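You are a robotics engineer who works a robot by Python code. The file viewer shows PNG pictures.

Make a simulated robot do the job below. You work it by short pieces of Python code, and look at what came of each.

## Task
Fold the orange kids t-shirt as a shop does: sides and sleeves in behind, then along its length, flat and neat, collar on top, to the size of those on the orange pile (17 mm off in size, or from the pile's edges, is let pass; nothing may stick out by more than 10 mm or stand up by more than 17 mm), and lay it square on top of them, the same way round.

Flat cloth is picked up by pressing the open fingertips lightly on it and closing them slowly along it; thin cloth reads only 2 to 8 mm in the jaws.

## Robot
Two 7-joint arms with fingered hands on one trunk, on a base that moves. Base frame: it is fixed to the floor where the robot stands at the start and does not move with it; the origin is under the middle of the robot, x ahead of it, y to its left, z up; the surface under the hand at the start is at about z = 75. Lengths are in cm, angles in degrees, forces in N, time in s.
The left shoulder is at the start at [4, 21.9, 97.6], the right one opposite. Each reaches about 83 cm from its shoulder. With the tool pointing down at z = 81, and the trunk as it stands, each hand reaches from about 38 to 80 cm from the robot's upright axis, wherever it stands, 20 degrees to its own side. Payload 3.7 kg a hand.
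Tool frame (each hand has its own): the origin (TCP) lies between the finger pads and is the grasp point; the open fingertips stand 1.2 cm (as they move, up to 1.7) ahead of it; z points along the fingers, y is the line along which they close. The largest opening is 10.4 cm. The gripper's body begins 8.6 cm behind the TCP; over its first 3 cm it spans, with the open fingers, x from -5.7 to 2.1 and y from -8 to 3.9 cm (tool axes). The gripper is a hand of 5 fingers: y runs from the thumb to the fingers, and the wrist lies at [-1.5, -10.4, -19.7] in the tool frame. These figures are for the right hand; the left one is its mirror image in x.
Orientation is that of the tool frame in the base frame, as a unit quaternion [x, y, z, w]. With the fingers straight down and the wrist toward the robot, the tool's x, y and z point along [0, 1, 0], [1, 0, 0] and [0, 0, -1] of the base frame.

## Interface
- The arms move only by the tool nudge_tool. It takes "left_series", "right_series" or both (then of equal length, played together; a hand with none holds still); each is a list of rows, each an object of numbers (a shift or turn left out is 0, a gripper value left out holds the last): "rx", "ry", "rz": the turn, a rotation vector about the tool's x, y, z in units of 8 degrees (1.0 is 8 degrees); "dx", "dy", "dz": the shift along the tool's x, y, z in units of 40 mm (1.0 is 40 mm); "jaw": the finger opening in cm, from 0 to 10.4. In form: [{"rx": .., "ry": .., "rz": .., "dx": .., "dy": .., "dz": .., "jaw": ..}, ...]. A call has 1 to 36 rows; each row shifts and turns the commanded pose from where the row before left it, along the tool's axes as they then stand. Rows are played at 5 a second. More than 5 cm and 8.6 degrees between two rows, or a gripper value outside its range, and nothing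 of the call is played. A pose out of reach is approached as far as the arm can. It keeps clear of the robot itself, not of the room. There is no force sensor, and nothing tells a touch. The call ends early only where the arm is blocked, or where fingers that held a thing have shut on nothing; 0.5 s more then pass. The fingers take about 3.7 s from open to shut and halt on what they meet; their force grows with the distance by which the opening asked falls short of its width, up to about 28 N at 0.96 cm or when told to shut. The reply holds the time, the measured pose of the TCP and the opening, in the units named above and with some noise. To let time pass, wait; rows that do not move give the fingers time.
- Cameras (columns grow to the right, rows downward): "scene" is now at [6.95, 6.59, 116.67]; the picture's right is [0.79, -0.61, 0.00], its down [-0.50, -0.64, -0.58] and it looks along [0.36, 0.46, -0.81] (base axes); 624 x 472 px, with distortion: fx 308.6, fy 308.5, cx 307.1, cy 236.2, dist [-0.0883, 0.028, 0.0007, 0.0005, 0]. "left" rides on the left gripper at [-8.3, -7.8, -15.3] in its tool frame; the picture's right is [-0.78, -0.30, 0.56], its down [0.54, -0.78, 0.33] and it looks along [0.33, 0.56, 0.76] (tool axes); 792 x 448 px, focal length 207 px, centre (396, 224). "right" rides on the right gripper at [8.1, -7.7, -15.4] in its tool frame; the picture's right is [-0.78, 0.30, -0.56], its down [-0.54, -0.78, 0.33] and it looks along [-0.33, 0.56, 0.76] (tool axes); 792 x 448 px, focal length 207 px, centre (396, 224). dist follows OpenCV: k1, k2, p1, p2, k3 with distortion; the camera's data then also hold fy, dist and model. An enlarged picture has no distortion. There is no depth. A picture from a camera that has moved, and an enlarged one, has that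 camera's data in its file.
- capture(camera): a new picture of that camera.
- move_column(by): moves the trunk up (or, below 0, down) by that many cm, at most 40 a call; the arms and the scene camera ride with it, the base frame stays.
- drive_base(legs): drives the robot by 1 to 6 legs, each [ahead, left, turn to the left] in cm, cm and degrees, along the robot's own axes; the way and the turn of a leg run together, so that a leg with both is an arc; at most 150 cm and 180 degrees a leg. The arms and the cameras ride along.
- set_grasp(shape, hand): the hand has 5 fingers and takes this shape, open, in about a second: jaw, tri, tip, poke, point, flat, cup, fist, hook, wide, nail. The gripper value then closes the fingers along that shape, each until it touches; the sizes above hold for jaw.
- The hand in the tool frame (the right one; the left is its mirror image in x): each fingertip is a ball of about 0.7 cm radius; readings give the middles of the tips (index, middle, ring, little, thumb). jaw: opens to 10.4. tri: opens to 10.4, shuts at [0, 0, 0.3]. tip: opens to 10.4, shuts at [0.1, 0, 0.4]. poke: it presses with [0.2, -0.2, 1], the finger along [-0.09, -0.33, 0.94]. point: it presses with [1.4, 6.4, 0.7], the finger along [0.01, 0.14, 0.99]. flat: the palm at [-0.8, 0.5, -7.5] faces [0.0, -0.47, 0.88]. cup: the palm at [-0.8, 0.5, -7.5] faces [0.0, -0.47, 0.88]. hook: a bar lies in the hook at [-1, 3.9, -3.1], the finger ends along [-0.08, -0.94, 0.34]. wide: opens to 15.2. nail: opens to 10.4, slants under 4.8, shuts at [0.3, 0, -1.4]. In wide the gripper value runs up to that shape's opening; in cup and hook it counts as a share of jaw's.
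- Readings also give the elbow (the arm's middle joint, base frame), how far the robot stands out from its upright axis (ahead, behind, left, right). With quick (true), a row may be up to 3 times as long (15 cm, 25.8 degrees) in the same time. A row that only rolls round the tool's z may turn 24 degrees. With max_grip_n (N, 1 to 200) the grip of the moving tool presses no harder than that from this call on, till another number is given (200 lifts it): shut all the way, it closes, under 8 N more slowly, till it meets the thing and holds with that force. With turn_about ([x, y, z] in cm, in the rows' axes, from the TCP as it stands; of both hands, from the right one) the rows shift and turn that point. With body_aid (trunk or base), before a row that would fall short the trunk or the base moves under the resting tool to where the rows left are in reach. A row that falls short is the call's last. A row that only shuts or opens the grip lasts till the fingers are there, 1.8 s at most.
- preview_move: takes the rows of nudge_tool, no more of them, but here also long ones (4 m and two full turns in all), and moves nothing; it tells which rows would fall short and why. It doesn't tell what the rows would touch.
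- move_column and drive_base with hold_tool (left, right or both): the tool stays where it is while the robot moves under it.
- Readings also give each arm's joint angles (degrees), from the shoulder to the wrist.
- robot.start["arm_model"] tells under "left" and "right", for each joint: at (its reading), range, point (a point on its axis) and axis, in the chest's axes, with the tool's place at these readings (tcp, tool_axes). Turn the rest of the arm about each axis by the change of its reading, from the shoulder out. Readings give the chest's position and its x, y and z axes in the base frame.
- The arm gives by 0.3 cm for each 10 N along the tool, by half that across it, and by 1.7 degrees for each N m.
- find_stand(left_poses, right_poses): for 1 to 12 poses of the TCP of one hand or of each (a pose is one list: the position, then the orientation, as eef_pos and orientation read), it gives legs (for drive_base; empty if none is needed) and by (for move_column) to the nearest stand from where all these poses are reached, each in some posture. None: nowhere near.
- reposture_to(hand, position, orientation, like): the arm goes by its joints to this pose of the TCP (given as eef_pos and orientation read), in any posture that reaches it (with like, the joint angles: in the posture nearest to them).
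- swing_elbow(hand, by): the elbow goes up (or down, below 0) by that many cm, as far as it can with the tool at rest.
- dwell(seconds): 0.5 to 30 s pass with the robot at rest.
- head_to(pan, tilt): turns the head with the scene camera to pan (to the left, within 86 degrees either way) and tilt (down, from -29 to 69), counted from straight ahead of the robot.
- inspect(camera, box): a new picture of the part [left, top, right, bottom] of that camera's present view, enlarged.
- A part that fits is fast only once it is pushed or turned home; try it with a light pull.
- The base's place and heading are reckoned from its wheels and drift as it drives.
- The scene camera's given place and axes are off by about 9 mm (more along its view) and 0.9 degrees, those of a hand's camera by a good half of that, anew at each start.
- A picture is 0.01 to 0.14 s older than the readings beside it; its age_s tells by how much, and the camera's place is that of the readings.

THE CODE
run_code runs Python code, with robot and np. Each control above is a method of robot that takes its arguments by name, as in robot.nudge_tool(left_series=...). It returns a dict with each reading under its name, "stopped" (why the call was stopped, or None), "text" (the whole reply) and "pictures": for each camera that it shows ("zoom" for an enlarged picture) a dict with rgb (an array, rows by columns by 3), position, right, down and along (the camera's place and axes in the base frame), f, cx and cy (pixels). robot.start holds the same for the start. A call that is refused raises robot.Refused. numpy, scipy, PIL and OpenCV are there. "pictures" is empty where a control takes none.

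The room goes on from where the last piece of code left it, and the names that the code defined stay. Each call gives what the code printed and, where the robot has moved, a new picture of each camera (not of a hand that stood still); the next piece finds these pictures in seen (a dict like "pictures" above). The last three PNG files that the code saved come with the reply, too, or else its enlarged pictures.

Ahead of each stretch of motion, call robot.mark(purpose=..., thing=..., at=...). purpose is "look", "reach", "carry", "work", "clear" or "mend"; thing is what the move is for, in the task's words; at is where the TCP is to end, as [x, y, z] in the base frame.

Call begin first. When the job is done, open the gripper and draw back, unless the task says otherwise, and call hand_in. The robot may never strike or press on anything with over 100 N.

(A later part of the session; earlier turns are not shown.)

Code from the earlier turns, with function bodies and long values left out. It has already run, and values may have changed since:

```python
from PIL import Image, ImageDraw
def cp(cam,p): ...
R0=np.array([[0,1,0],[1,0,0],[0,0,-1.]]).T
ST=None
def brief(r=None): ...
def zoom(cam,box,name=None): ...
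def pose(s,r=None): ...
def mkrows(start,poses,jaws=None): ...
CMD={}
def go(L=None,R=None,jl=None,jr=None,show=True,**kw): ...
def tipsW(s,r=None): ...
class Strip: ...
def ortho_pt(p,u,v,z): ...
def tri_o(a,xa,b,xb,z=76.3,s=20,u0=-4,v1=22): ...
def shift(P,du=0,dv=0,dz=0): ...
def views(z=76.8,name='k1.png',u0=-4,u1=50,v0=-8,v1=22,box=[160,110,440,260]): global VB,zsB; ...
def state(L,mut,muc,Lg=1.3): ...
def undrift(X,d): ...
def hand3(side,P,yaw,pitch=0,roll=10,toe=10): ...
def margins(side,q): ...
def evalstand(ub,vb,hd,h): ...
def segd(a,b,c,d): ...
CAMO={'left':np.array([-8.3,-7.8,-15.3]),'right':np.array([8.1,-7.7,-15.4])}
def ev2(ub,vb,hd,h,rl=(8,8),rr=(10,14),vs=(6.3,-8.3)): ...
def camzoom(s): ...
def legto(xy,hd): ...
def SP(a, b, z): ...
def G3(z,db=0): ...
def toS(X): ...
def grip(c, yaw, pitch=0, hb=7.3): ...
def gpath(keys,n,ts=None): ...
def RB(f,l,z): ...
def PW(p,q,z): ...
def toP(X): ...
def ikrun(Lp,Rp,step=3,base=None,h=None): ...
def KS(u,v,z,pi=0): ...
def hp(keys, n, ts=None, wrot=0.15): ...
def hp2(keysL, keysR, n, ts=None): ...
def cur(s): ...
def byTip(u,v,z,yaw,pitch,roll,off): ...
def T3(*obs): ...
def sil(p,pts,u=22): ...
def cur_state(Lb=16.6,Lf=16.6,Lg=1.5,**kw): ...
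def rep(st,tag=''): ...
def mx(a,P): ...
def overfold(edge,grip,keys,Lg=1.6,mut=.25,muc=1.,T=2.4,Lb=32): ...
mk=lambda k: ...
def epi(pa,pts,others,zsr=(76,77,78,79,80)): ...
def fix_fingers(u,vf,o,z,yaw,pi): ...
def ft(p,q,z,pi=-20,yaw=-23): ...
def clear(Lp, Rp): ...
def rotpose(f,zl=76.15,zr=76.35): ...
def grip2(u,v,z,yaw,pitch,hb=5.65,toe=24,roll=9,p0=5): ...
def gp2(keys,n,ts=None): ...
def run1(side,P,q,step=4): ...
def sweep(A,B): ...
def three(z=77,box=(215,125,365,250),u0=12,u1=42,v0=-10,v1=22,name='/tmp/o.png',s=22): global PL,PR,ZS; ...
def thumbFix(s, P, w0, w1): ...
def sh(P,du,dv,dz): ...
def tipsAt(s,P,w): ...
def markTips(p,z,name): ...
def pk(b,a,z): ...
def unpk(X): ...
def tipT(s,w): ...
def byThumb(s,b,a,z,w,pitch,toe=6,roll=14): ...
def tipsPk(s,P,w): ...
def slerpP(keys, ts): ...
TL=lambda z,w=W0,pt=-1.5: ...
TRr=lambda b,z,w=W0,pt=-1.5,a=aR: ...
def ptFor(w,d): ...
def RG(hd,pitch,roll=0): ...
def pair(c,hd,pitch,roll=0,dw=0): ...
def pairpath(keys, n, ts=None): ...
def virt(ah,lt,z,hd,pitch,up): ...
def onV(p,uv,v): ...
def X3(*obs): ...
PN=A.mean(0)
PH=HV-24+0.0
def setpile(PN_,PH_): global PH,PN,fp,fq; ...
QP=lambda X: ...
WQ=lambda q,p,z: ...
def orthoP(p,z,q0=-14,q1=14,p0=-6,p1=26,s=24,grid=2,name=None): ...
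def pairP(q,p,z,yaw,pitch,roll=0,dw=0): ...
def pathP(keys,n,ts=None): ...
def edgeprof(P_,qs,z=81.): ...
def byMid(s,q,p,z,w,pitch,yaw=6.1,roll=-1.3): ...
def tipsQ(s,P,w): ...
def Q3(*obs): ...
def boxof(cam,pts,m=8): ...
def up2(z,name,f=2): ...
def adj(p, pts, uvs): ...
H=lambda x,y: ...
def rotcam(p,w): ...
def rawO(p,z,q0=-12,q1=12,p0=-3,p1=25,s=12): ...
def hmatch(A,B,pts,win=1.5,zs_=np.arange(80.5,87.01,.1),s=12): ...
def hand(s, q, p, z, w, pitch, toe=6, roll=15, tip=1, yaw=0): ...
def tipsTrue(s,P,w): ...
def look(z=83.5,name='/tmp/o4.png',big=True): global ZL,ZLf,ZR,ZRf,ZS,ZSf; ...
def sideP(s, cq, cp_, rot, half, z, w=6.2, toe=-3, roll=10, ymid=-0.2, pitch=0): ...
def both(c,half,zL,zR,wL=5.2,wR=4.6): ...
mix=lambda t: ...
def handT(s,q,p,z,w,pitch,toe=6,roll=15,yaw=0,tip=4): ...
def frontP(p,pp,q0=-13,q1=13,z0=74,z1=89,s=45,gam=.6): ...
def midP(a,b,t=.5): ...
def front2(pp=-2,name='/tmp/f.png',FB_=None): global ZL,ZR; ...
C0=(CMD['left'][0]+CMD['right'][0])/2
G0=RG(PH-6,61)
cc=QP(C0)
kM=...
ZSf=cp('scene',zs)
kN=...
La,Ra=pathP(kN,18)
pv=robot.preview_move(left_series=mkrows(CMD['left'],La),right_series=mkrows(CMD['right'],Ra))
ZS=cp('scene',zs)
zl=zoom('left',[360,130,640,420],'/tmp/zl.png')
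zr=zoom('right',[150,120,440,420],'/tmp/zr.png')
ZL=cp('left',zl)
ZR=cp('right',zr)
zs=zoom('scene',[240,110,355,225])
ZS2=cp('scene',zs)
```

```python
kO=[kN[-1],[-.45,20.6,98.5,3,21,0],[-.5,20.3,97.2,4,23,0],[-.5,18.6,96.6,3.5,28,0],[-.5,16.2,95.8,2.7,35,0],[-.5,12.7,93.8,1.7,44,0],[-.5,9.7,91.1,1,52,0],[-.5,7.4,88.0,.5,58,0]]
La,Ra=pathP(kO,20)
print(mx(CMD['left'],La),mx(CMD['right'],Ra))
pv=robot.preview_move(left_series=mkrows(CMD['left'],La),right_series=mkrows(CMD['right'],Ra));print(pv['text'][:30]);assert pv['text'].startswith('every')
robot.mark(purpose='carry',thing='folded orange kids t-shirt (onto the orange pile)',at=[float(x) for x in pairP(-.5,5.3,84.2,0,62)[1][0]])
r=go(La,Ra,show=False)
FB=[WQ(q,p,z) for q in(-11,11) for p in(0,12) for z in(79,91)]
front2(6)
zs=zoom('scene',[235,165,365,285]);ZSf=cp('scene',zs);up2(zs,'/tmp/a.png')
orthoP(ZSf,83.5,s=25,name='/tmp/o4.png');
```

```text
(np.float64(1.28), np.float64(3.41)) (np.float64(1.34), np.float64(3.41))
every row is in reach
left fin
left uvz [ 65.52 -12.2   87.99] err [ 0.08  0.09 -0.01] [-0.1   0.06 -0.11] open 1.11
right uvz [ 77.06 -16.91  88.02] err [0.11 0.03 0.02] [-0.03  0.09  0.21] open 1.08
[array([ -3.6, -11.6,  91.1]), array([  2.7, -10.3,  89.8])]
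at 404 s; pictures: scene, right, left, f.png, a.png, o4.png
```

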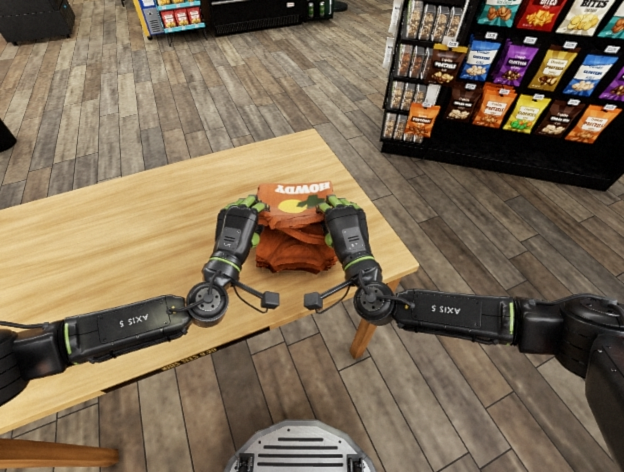

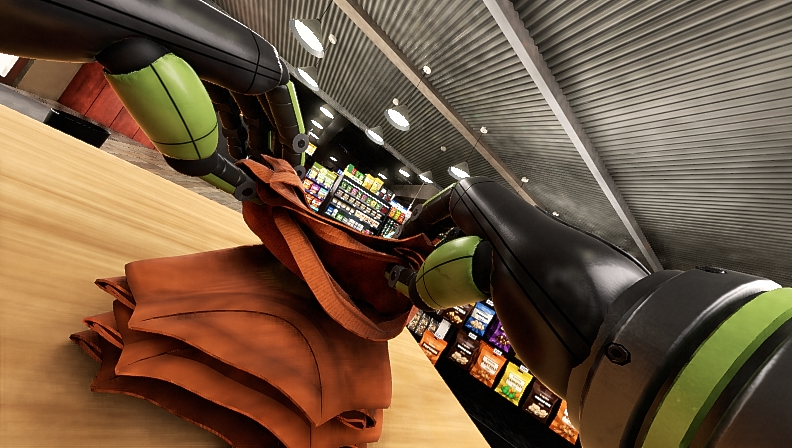

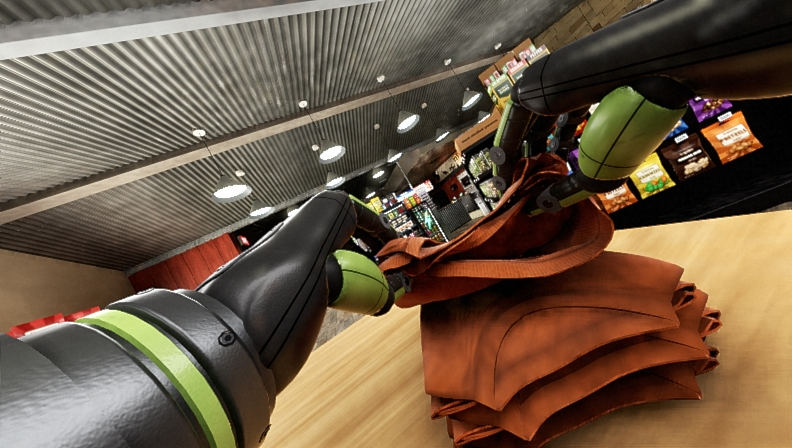

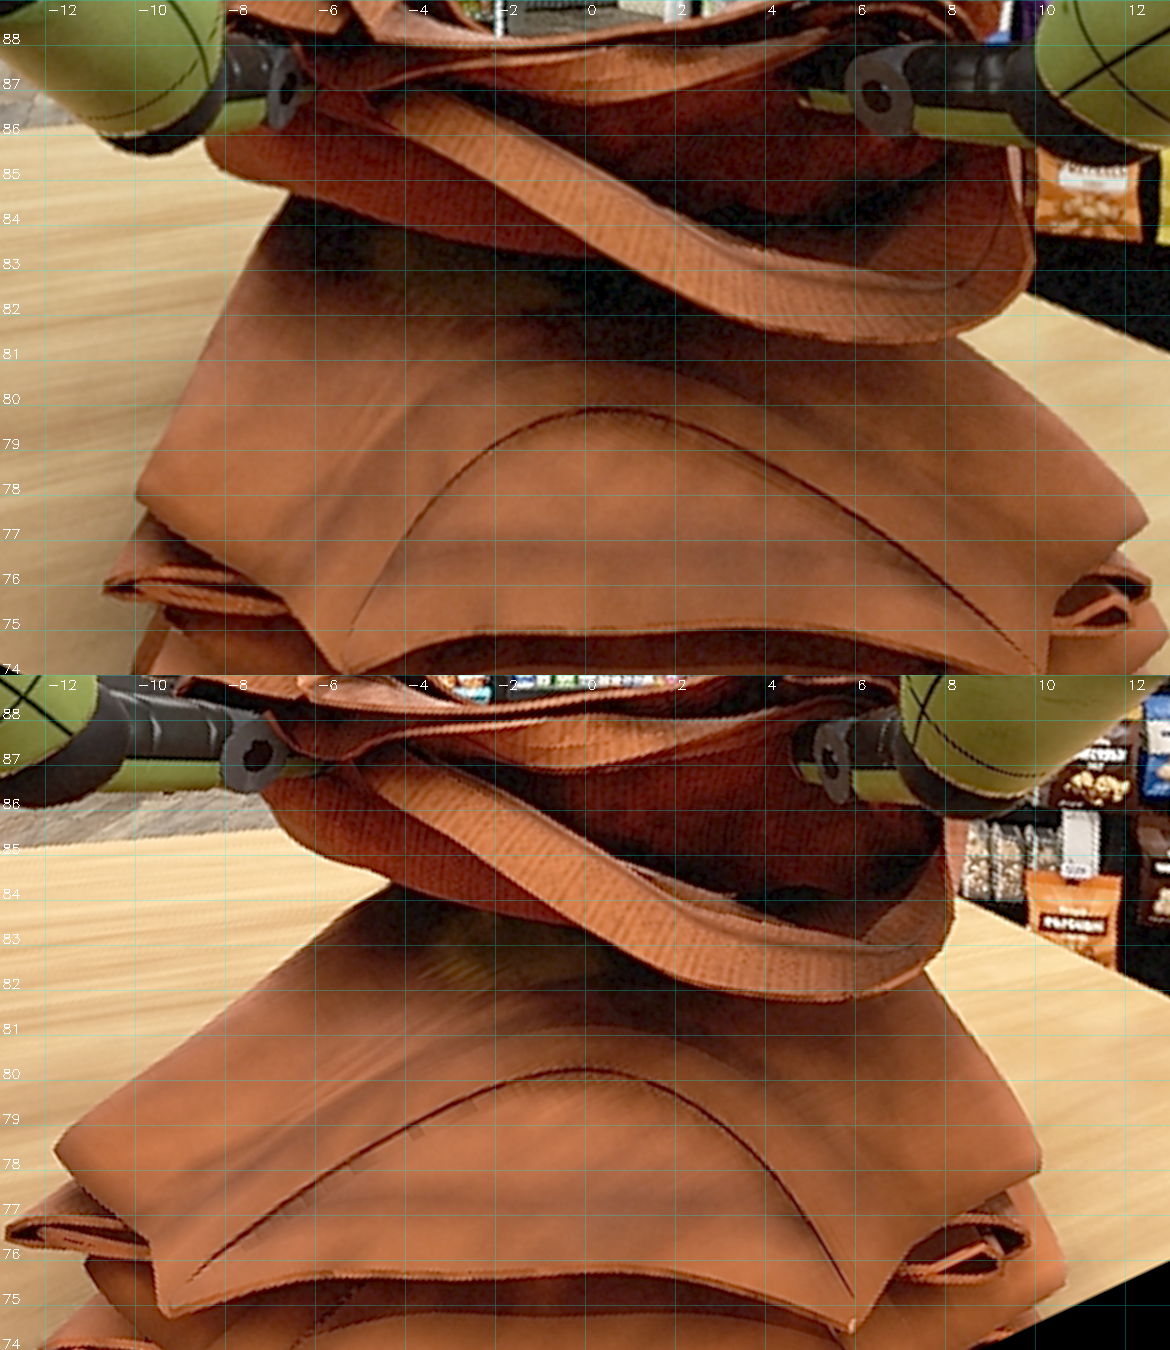

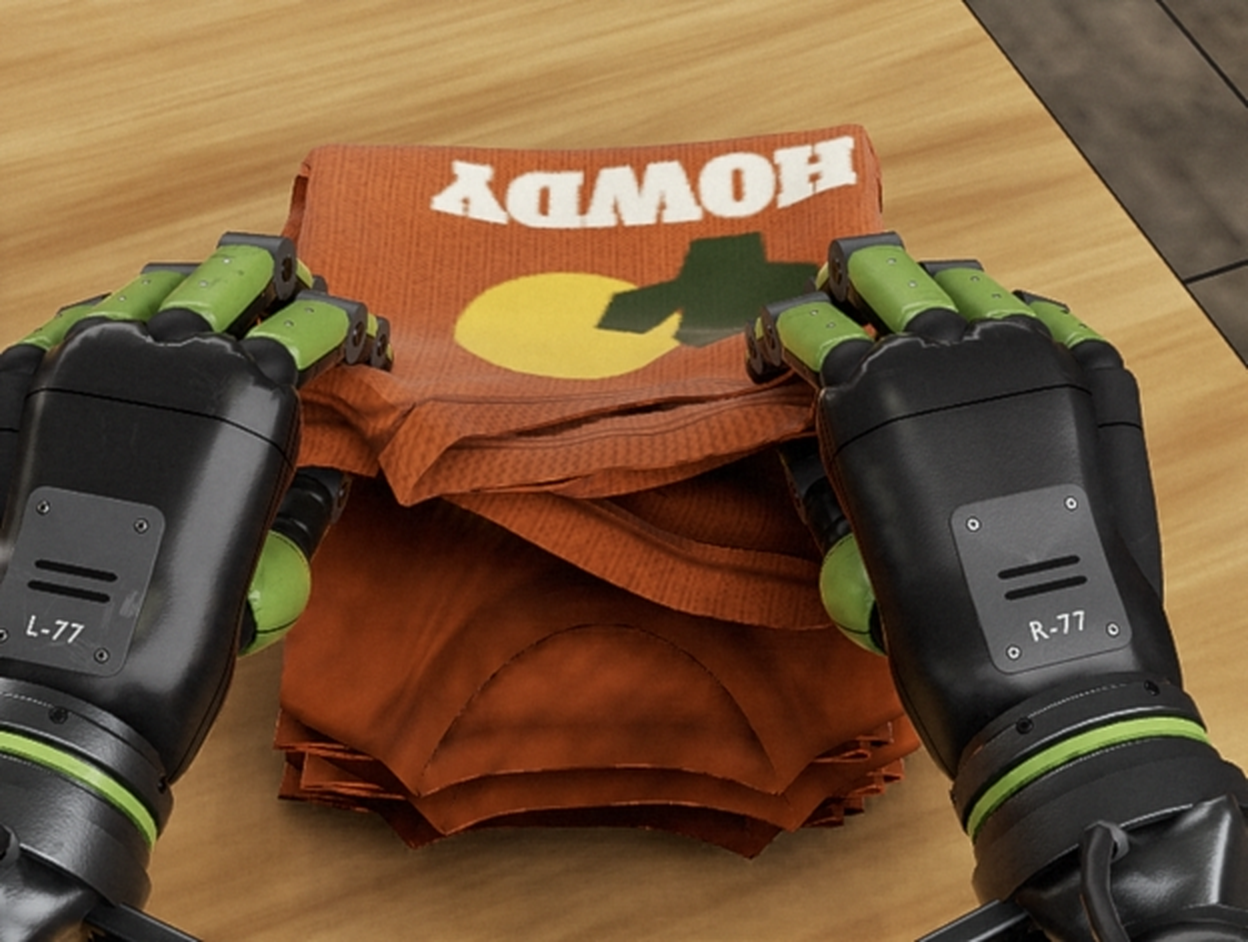

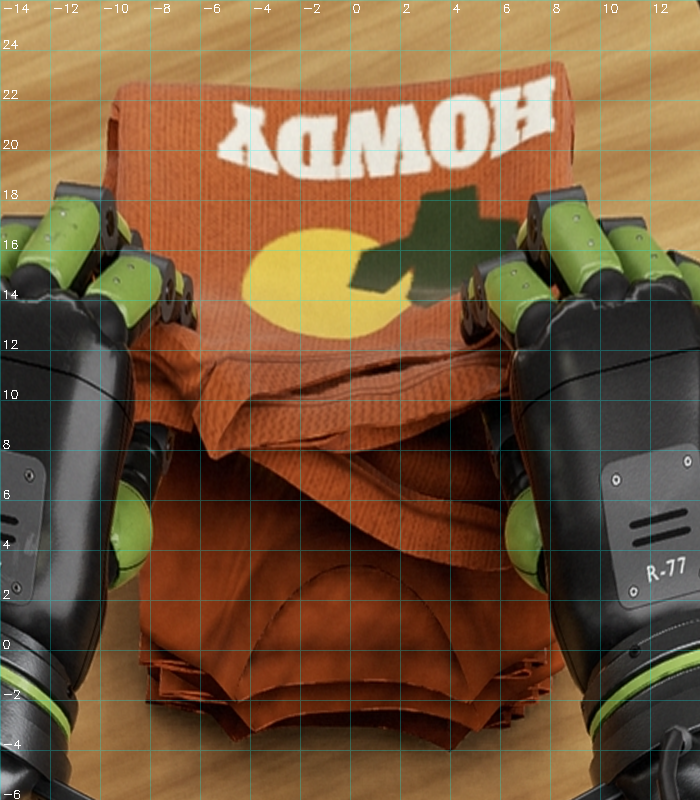

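```python
kP=[kO[-1],[-.45,6.3,86.0,-.3,61,0],[-.4,5.3,84.2,-1,62,0]]
La,Ra=pathP(kP,7)
r=go(La,Ra,show=False)
FB=[WQ(q,p,z) for q in(-11,11) for p in(0,8) for z in(78,88)]
front2(3)
zs=zoom('scene',[235,165,365,285]);ZSf=cp('scene',zs);up2(zs,'/tmp/a.png')
orthoP(ZSf,83.5,s=25,name='/tmp/o4.png');
for s in('left','right'): print(s,QP(pose(s)[0]).round(2),np.array([QP(t) for t in tipsW(s)]).round(1).tolist())
```

```text
left uvz [ 64.94 -14.06  84.16] err [ 0.07  0.02 -0.04] [-0.22  0.16  0.28] open 1.11
right uvz [ 76.34 -19.05  84.15] err [ 0.11 -0.03 -0.05] [-0.21  0.32 -0.11] open 1.08
[array([ -3.9, -13.8,  86. ]), array([  2.3, -12.5,  84.7])]
left [-6.63  5.52 84.16] [[-5.9, 6.1, 85.0], [-7.5, 6.7, 85.0], [-9.2, 6.7, 84.5], [-10.9, 6.1, 85.4], [-6.7, 5.1, 83.3]]
right [ 5.81  5.26 84.15] [[5.0, 5.9, 85.0], [6.7, 6.4, 85.0], [8.4, 6.5, 84.6], [10.1, 5.7, 85.5], [5.7, 5.1, 83.4]]
at 406 s; pictures: scene, right, left, f.png, a.png, o4.png
```

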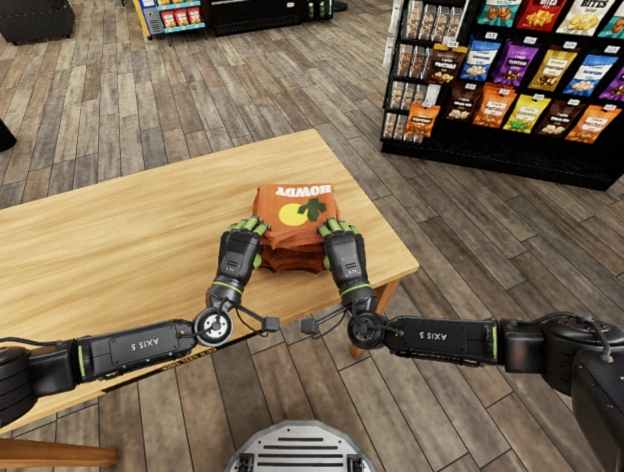

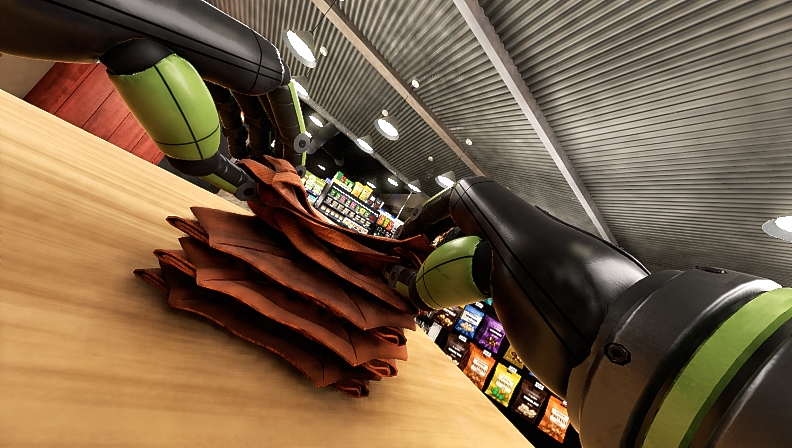

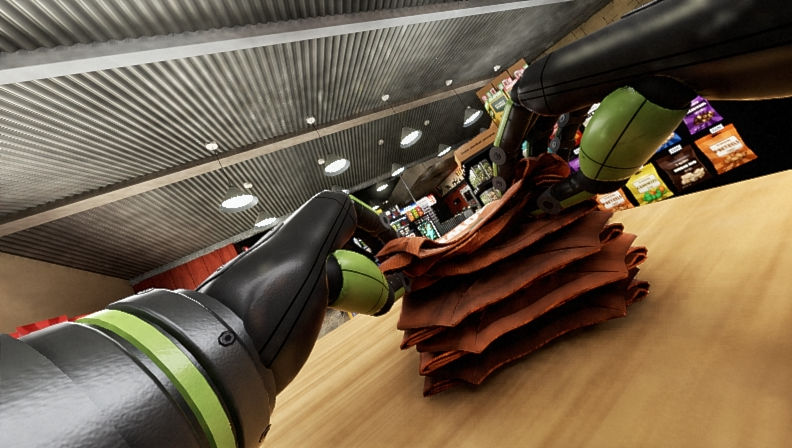

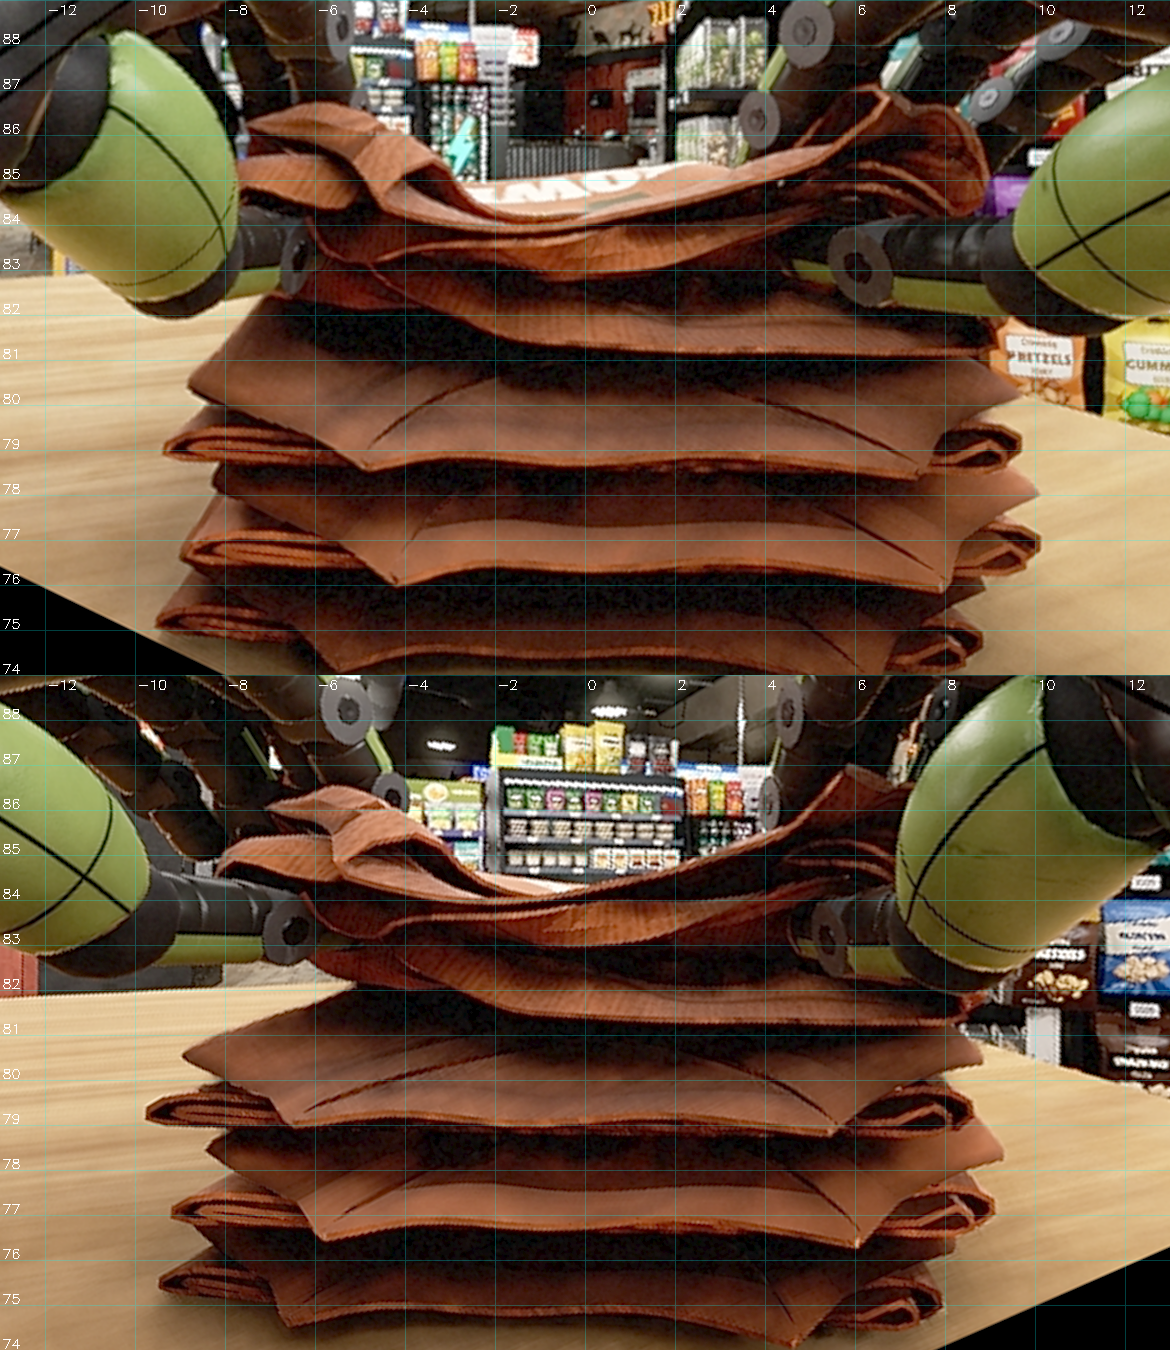

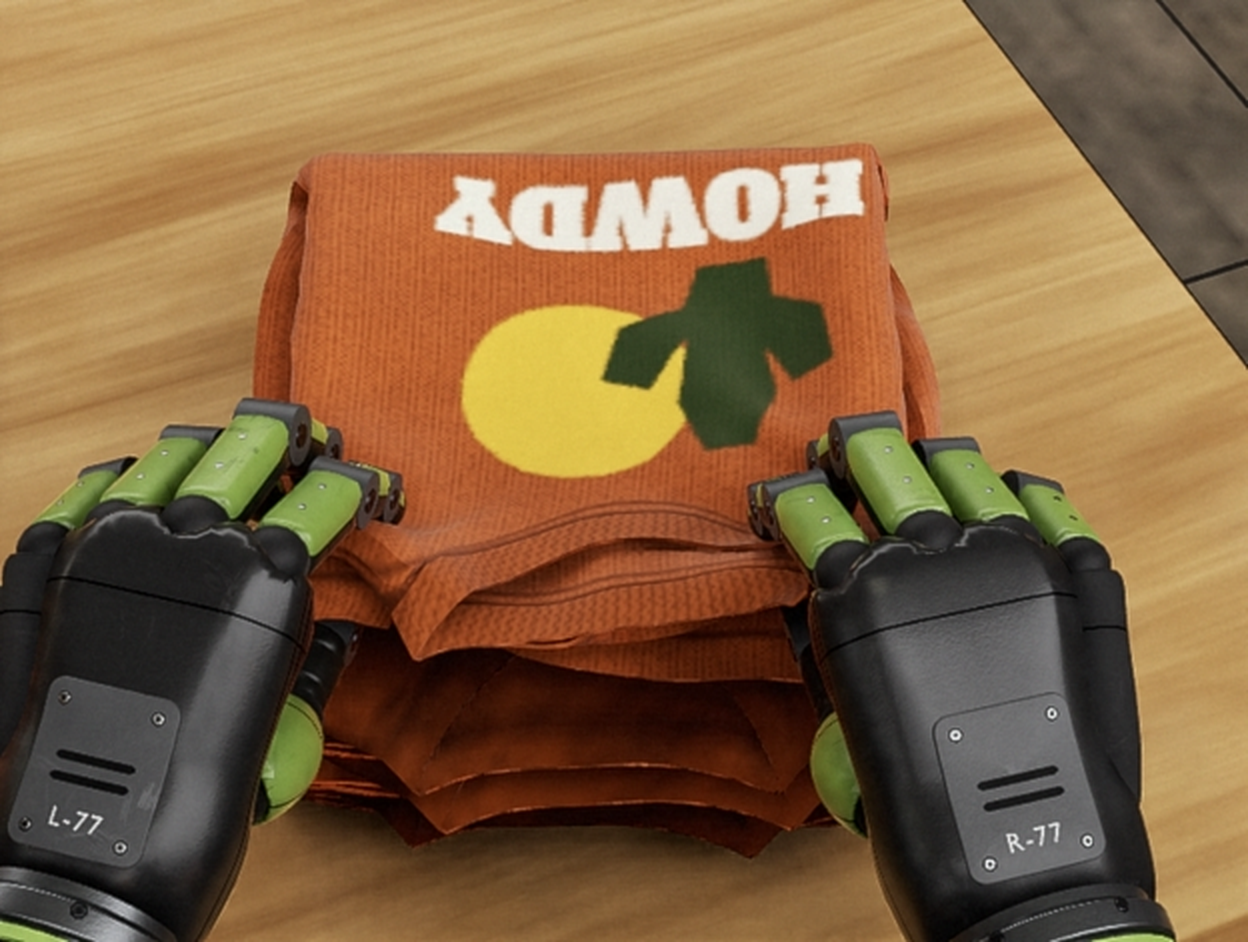

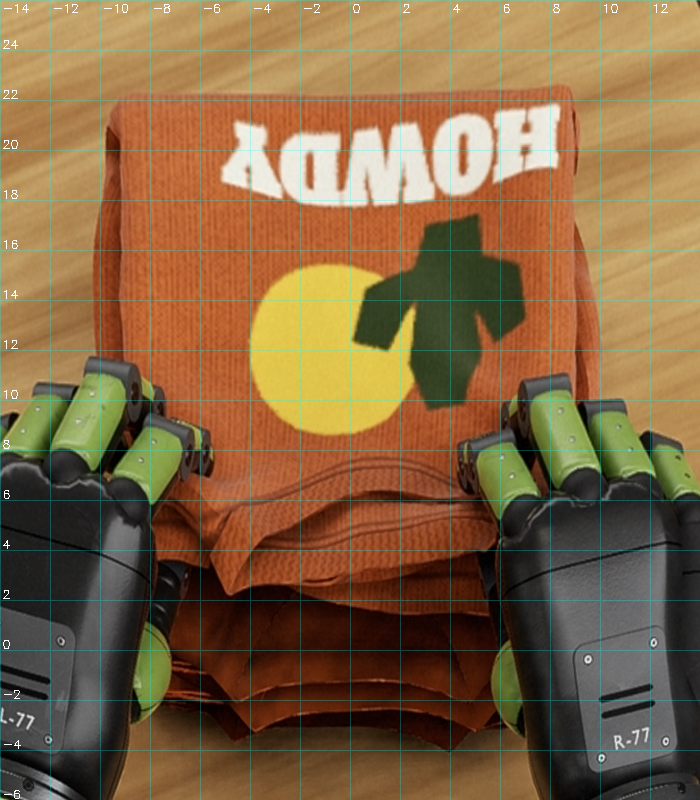

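```python
P1=pairP(-.35,4.95,83.9,-1,62,0);P2=pairP(-.3,4.8,83.6,-1,62,0)
def relT(s,P,dq,dp,dz,w):
    t0=np.array(ST[s+'_fingertips'])[4];tip=P[0]+P[1]@t0+dq*fq+dp*fp+[0,0,dz];return (tip-P[1]@tipT(s,w)[4],P[1])
st=[(0,0,1.8),(-.3,-.1,2.2),(-1.0,-.2,2.3),(-2.0,-.2,2.3),(-3.2,-.2,2.3),(-4.5,-.2,2.3),(-5.8,-.2,2.3),(-7.0,-.2,2.3),(-8.0,-.2,2.3),(-8.6,-.1,2.3)]
La=[P1[0],P2[0],P2[0]]+[relT('left',P2[0],0,dp,dz,w) for dp,dz,w in st];Ra=[P1[1],P2[1],P2[1]]+[relT('right',P2[1],0,dp,dz,w) for dp,dz,w in st]
J=[None,None,1.5]+[x[2] for x in st]
print(tipsQ('left',La[7],2.3)[[1,4]].round(1).tolist(),tipsQ('right',Ra[7],2.3)[[1,4]].round(1).tolist(),mx(CMD['left'],La))
pv=robot.preview_move(left_series=mkrows(CMD['left'],La),right_series=mkrows(CMD['right'],Ra));print(pv['text'][:30]);assert pv['text'].startswith('every')
robot.mark(purpose='clear',thing='folded orange kids t-shirt',at=[float(x) for x in Ra[-1][0]])
r=go(La,Ra,J,J,show=False)
FB=[WQ(q,p,z) for q in(-11,11) for p in(-1,8) for z in(76,87)]
front2(3)
zs=zoom('scene',[235,170,365,290]);ZSf=cp('scene',zs);up2(zs,'/tmp/a.png')
orthoP(ZSf,83.3,s=28,name='/tmp/o4.png');
```

```text
[[-7.2, 3.5, 85.8], [-6.6, 1.4, 82.6]] [[6.5, 3.4, 85.9], [5.8, 1.3, 82.6]] (np.float64(1.3), np.float64(0.0))
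every row is in reach
left fin
left uvz [ 61.61 -22.25  84.37] err [ 0.09  0.08 -0.1 ] [-0.22  0.18 -0.21] open 2.16
right uvz [ 72.92 -26.95  84.57] err [0.15 0.01 0.03] [-0.27  0.24 -0.16] open 2.38
[array([ -3.9, -22.7,  86.2]), array([  2.2, -21.2,  85.1])]
at 409 s; pictures: scene, right, left, f.png, a.png, o4.png
```

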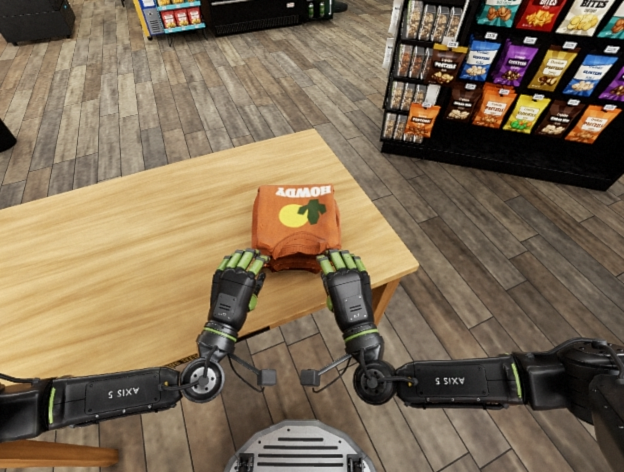

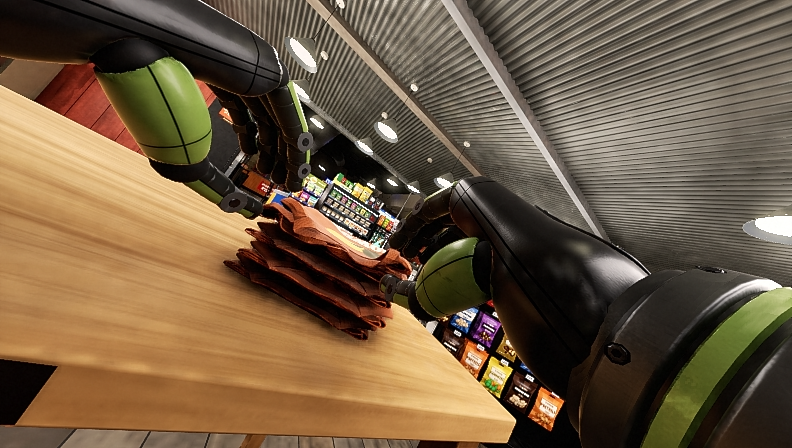

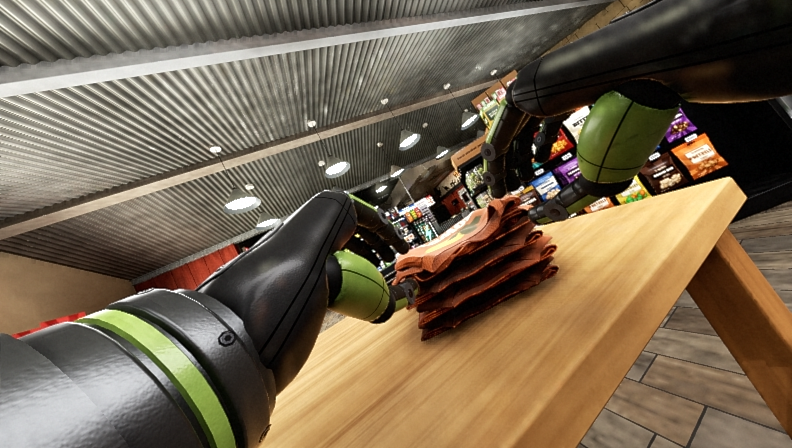

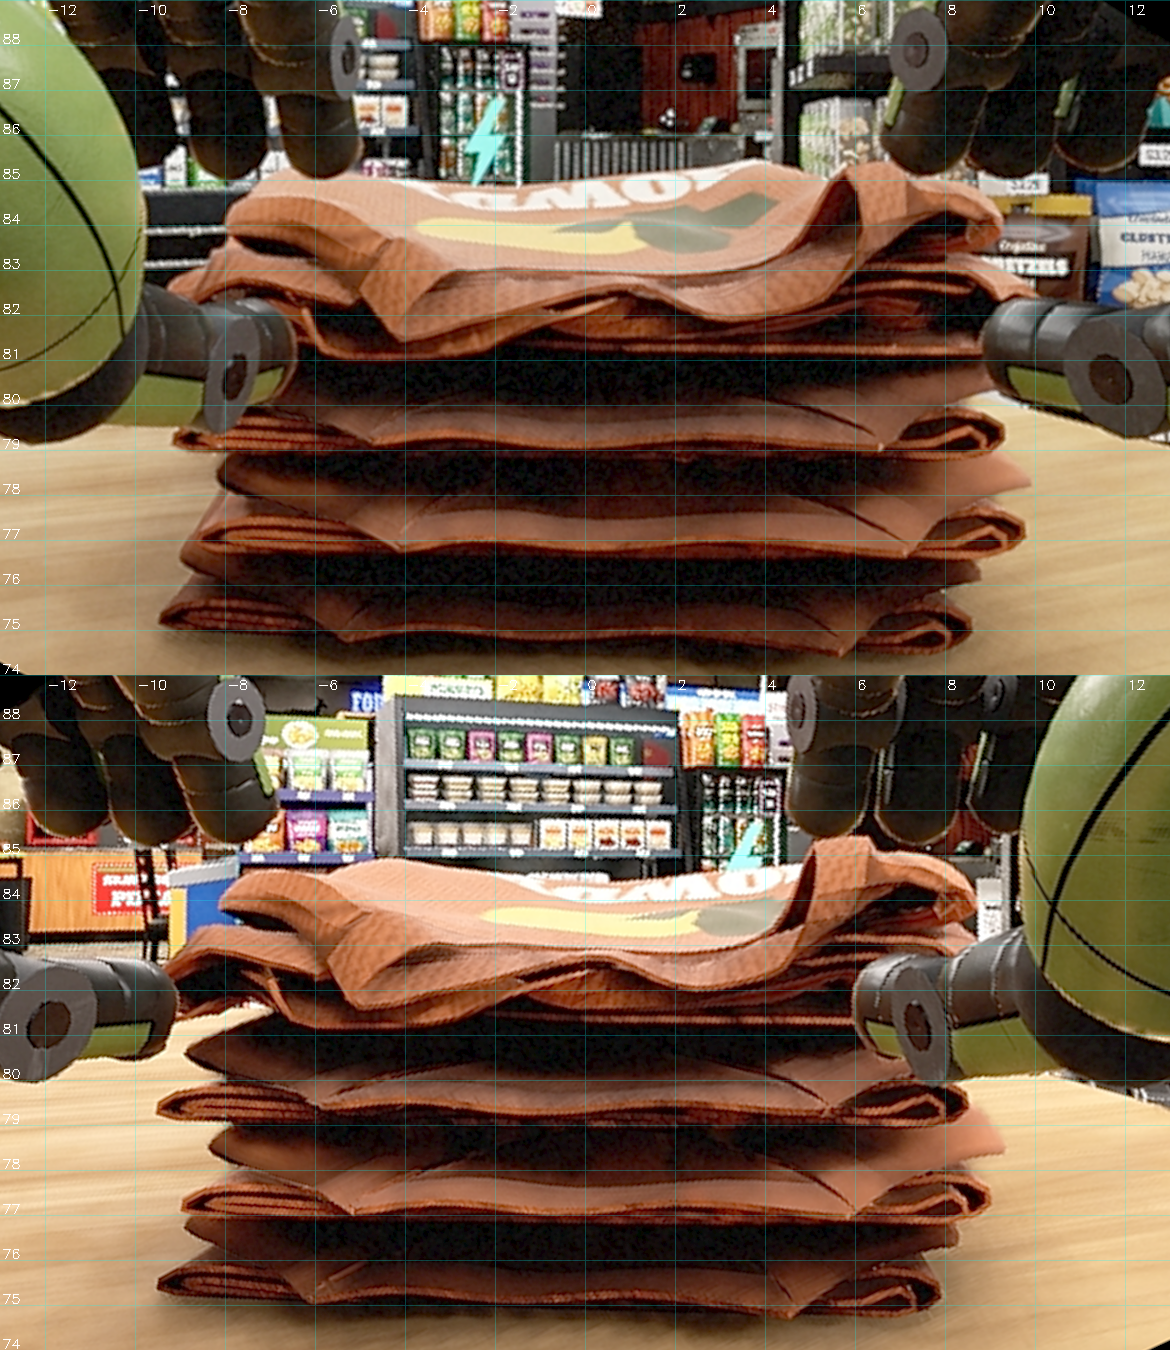

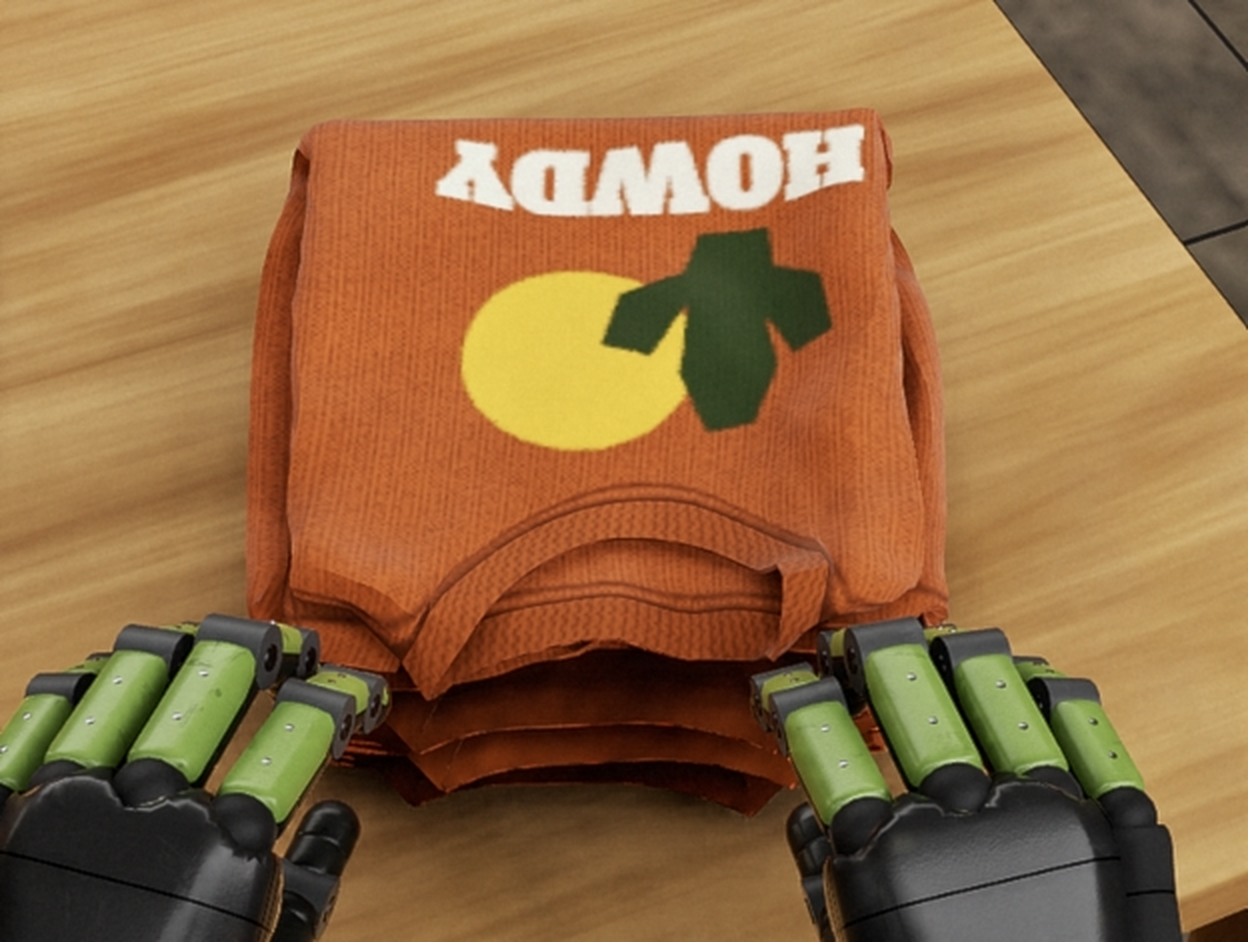

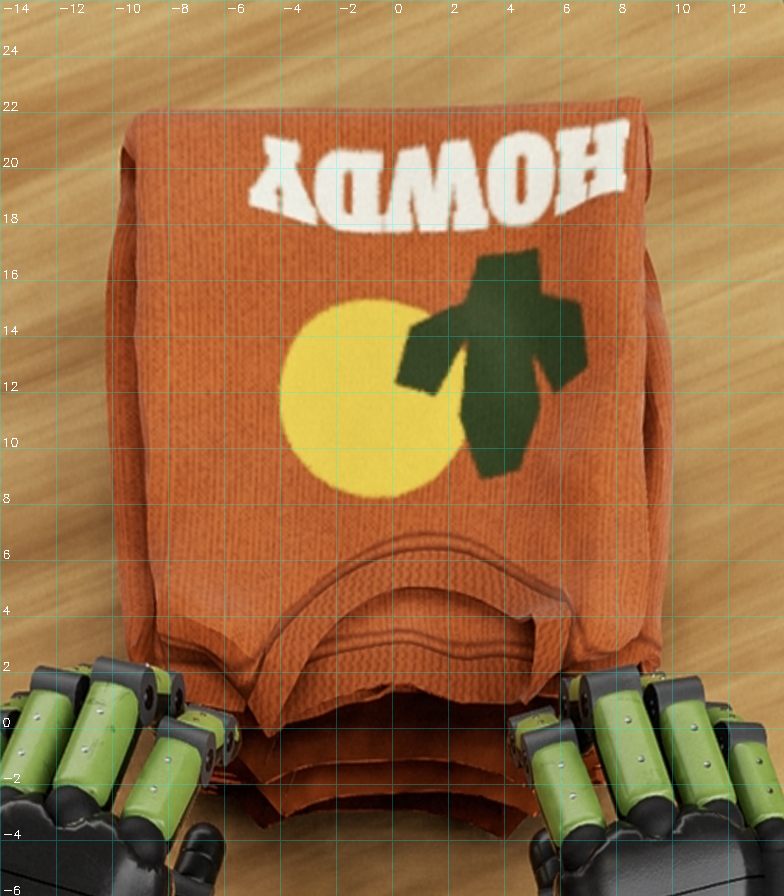

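```python
import inspect as _ins, time
brief()
print(PN,fq,fp,PH,CAMO,R0)
print(list(ST.keys()))
```

```text
t 409.5 stopped None base [-9.88, -8.94, -10.3] chest [-10.1, -8.62, 117.45]
left [35.24, -9.64, 84.37] y [ 0.44 -0.19  0.88] z [ 0.77 -0.42 -0.48] open 2.16 q [26.5, 40.9, -84.1, 108.4, -77.6, -62.7, 116.9] elbow [12.4, 29.1, 94.99]
   tips [[-0.64, 1.83, 0.45], [1.11, 1.79, 0.43], [2.79, 1.88, -0.02], [4.34, 2.07, -1.27], [0.02, -2.08, 0.28]]
right [33.2, -21.71, 84.57] y [0.48 0.02 0.88] z [ 0.87  0.1  -0.48] open 2.38 q [38.2, 37.1, -98.3, 107.7, -70.5, -73.0, 115.8] elbow [2.5, -51.09, 96.5]
   tips [[0.65, 1.74, 0.4], [-1.12, 1.8, 0.37], [-2.77, 1.85, 0.04], [-4.36, 2.14, -1.25], [-0.09, -1.88, 0.29]]
[ 37.43 -16.67   0.  ] [-0.17 -0.99  0.  ] [ 0.99 -0.17  0.  ] -9.5 {'left': array([ -8.3,  -7.8, -15.3]), 'right': array([  8.1,  -7.7, -15.4])} [[ 0.  1.  0.]
 [ 1.  0.  0.]
 [ 0.  0. -1.]]
['stopped', 'text', 'time', 'left_eef_pos', 'left_orientation', 'left_opening', 'left_shape', 'left_fingertips', 'left_joint angles', 'left_elbow', 'right_eef_pos', 'right_orientation', 'right_opening', 'right_shape', 'right_fingertips', 'right_joint angles', 'right_elbow', "left joints allow a turn about the tool's z of", "right joints allow a turn about the tool's z of", 'trunk travel left (down, up)', 'robot x, y, heading', 'stands out', 'chest position', 'chest axes', 'head pan, tilt', 'pictures']
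at 409 s; pictures: none, as the robot has not moved
```

```python
look()
```

```text
at 409 s; pictures: o4.png, zs.png, zz.png
```

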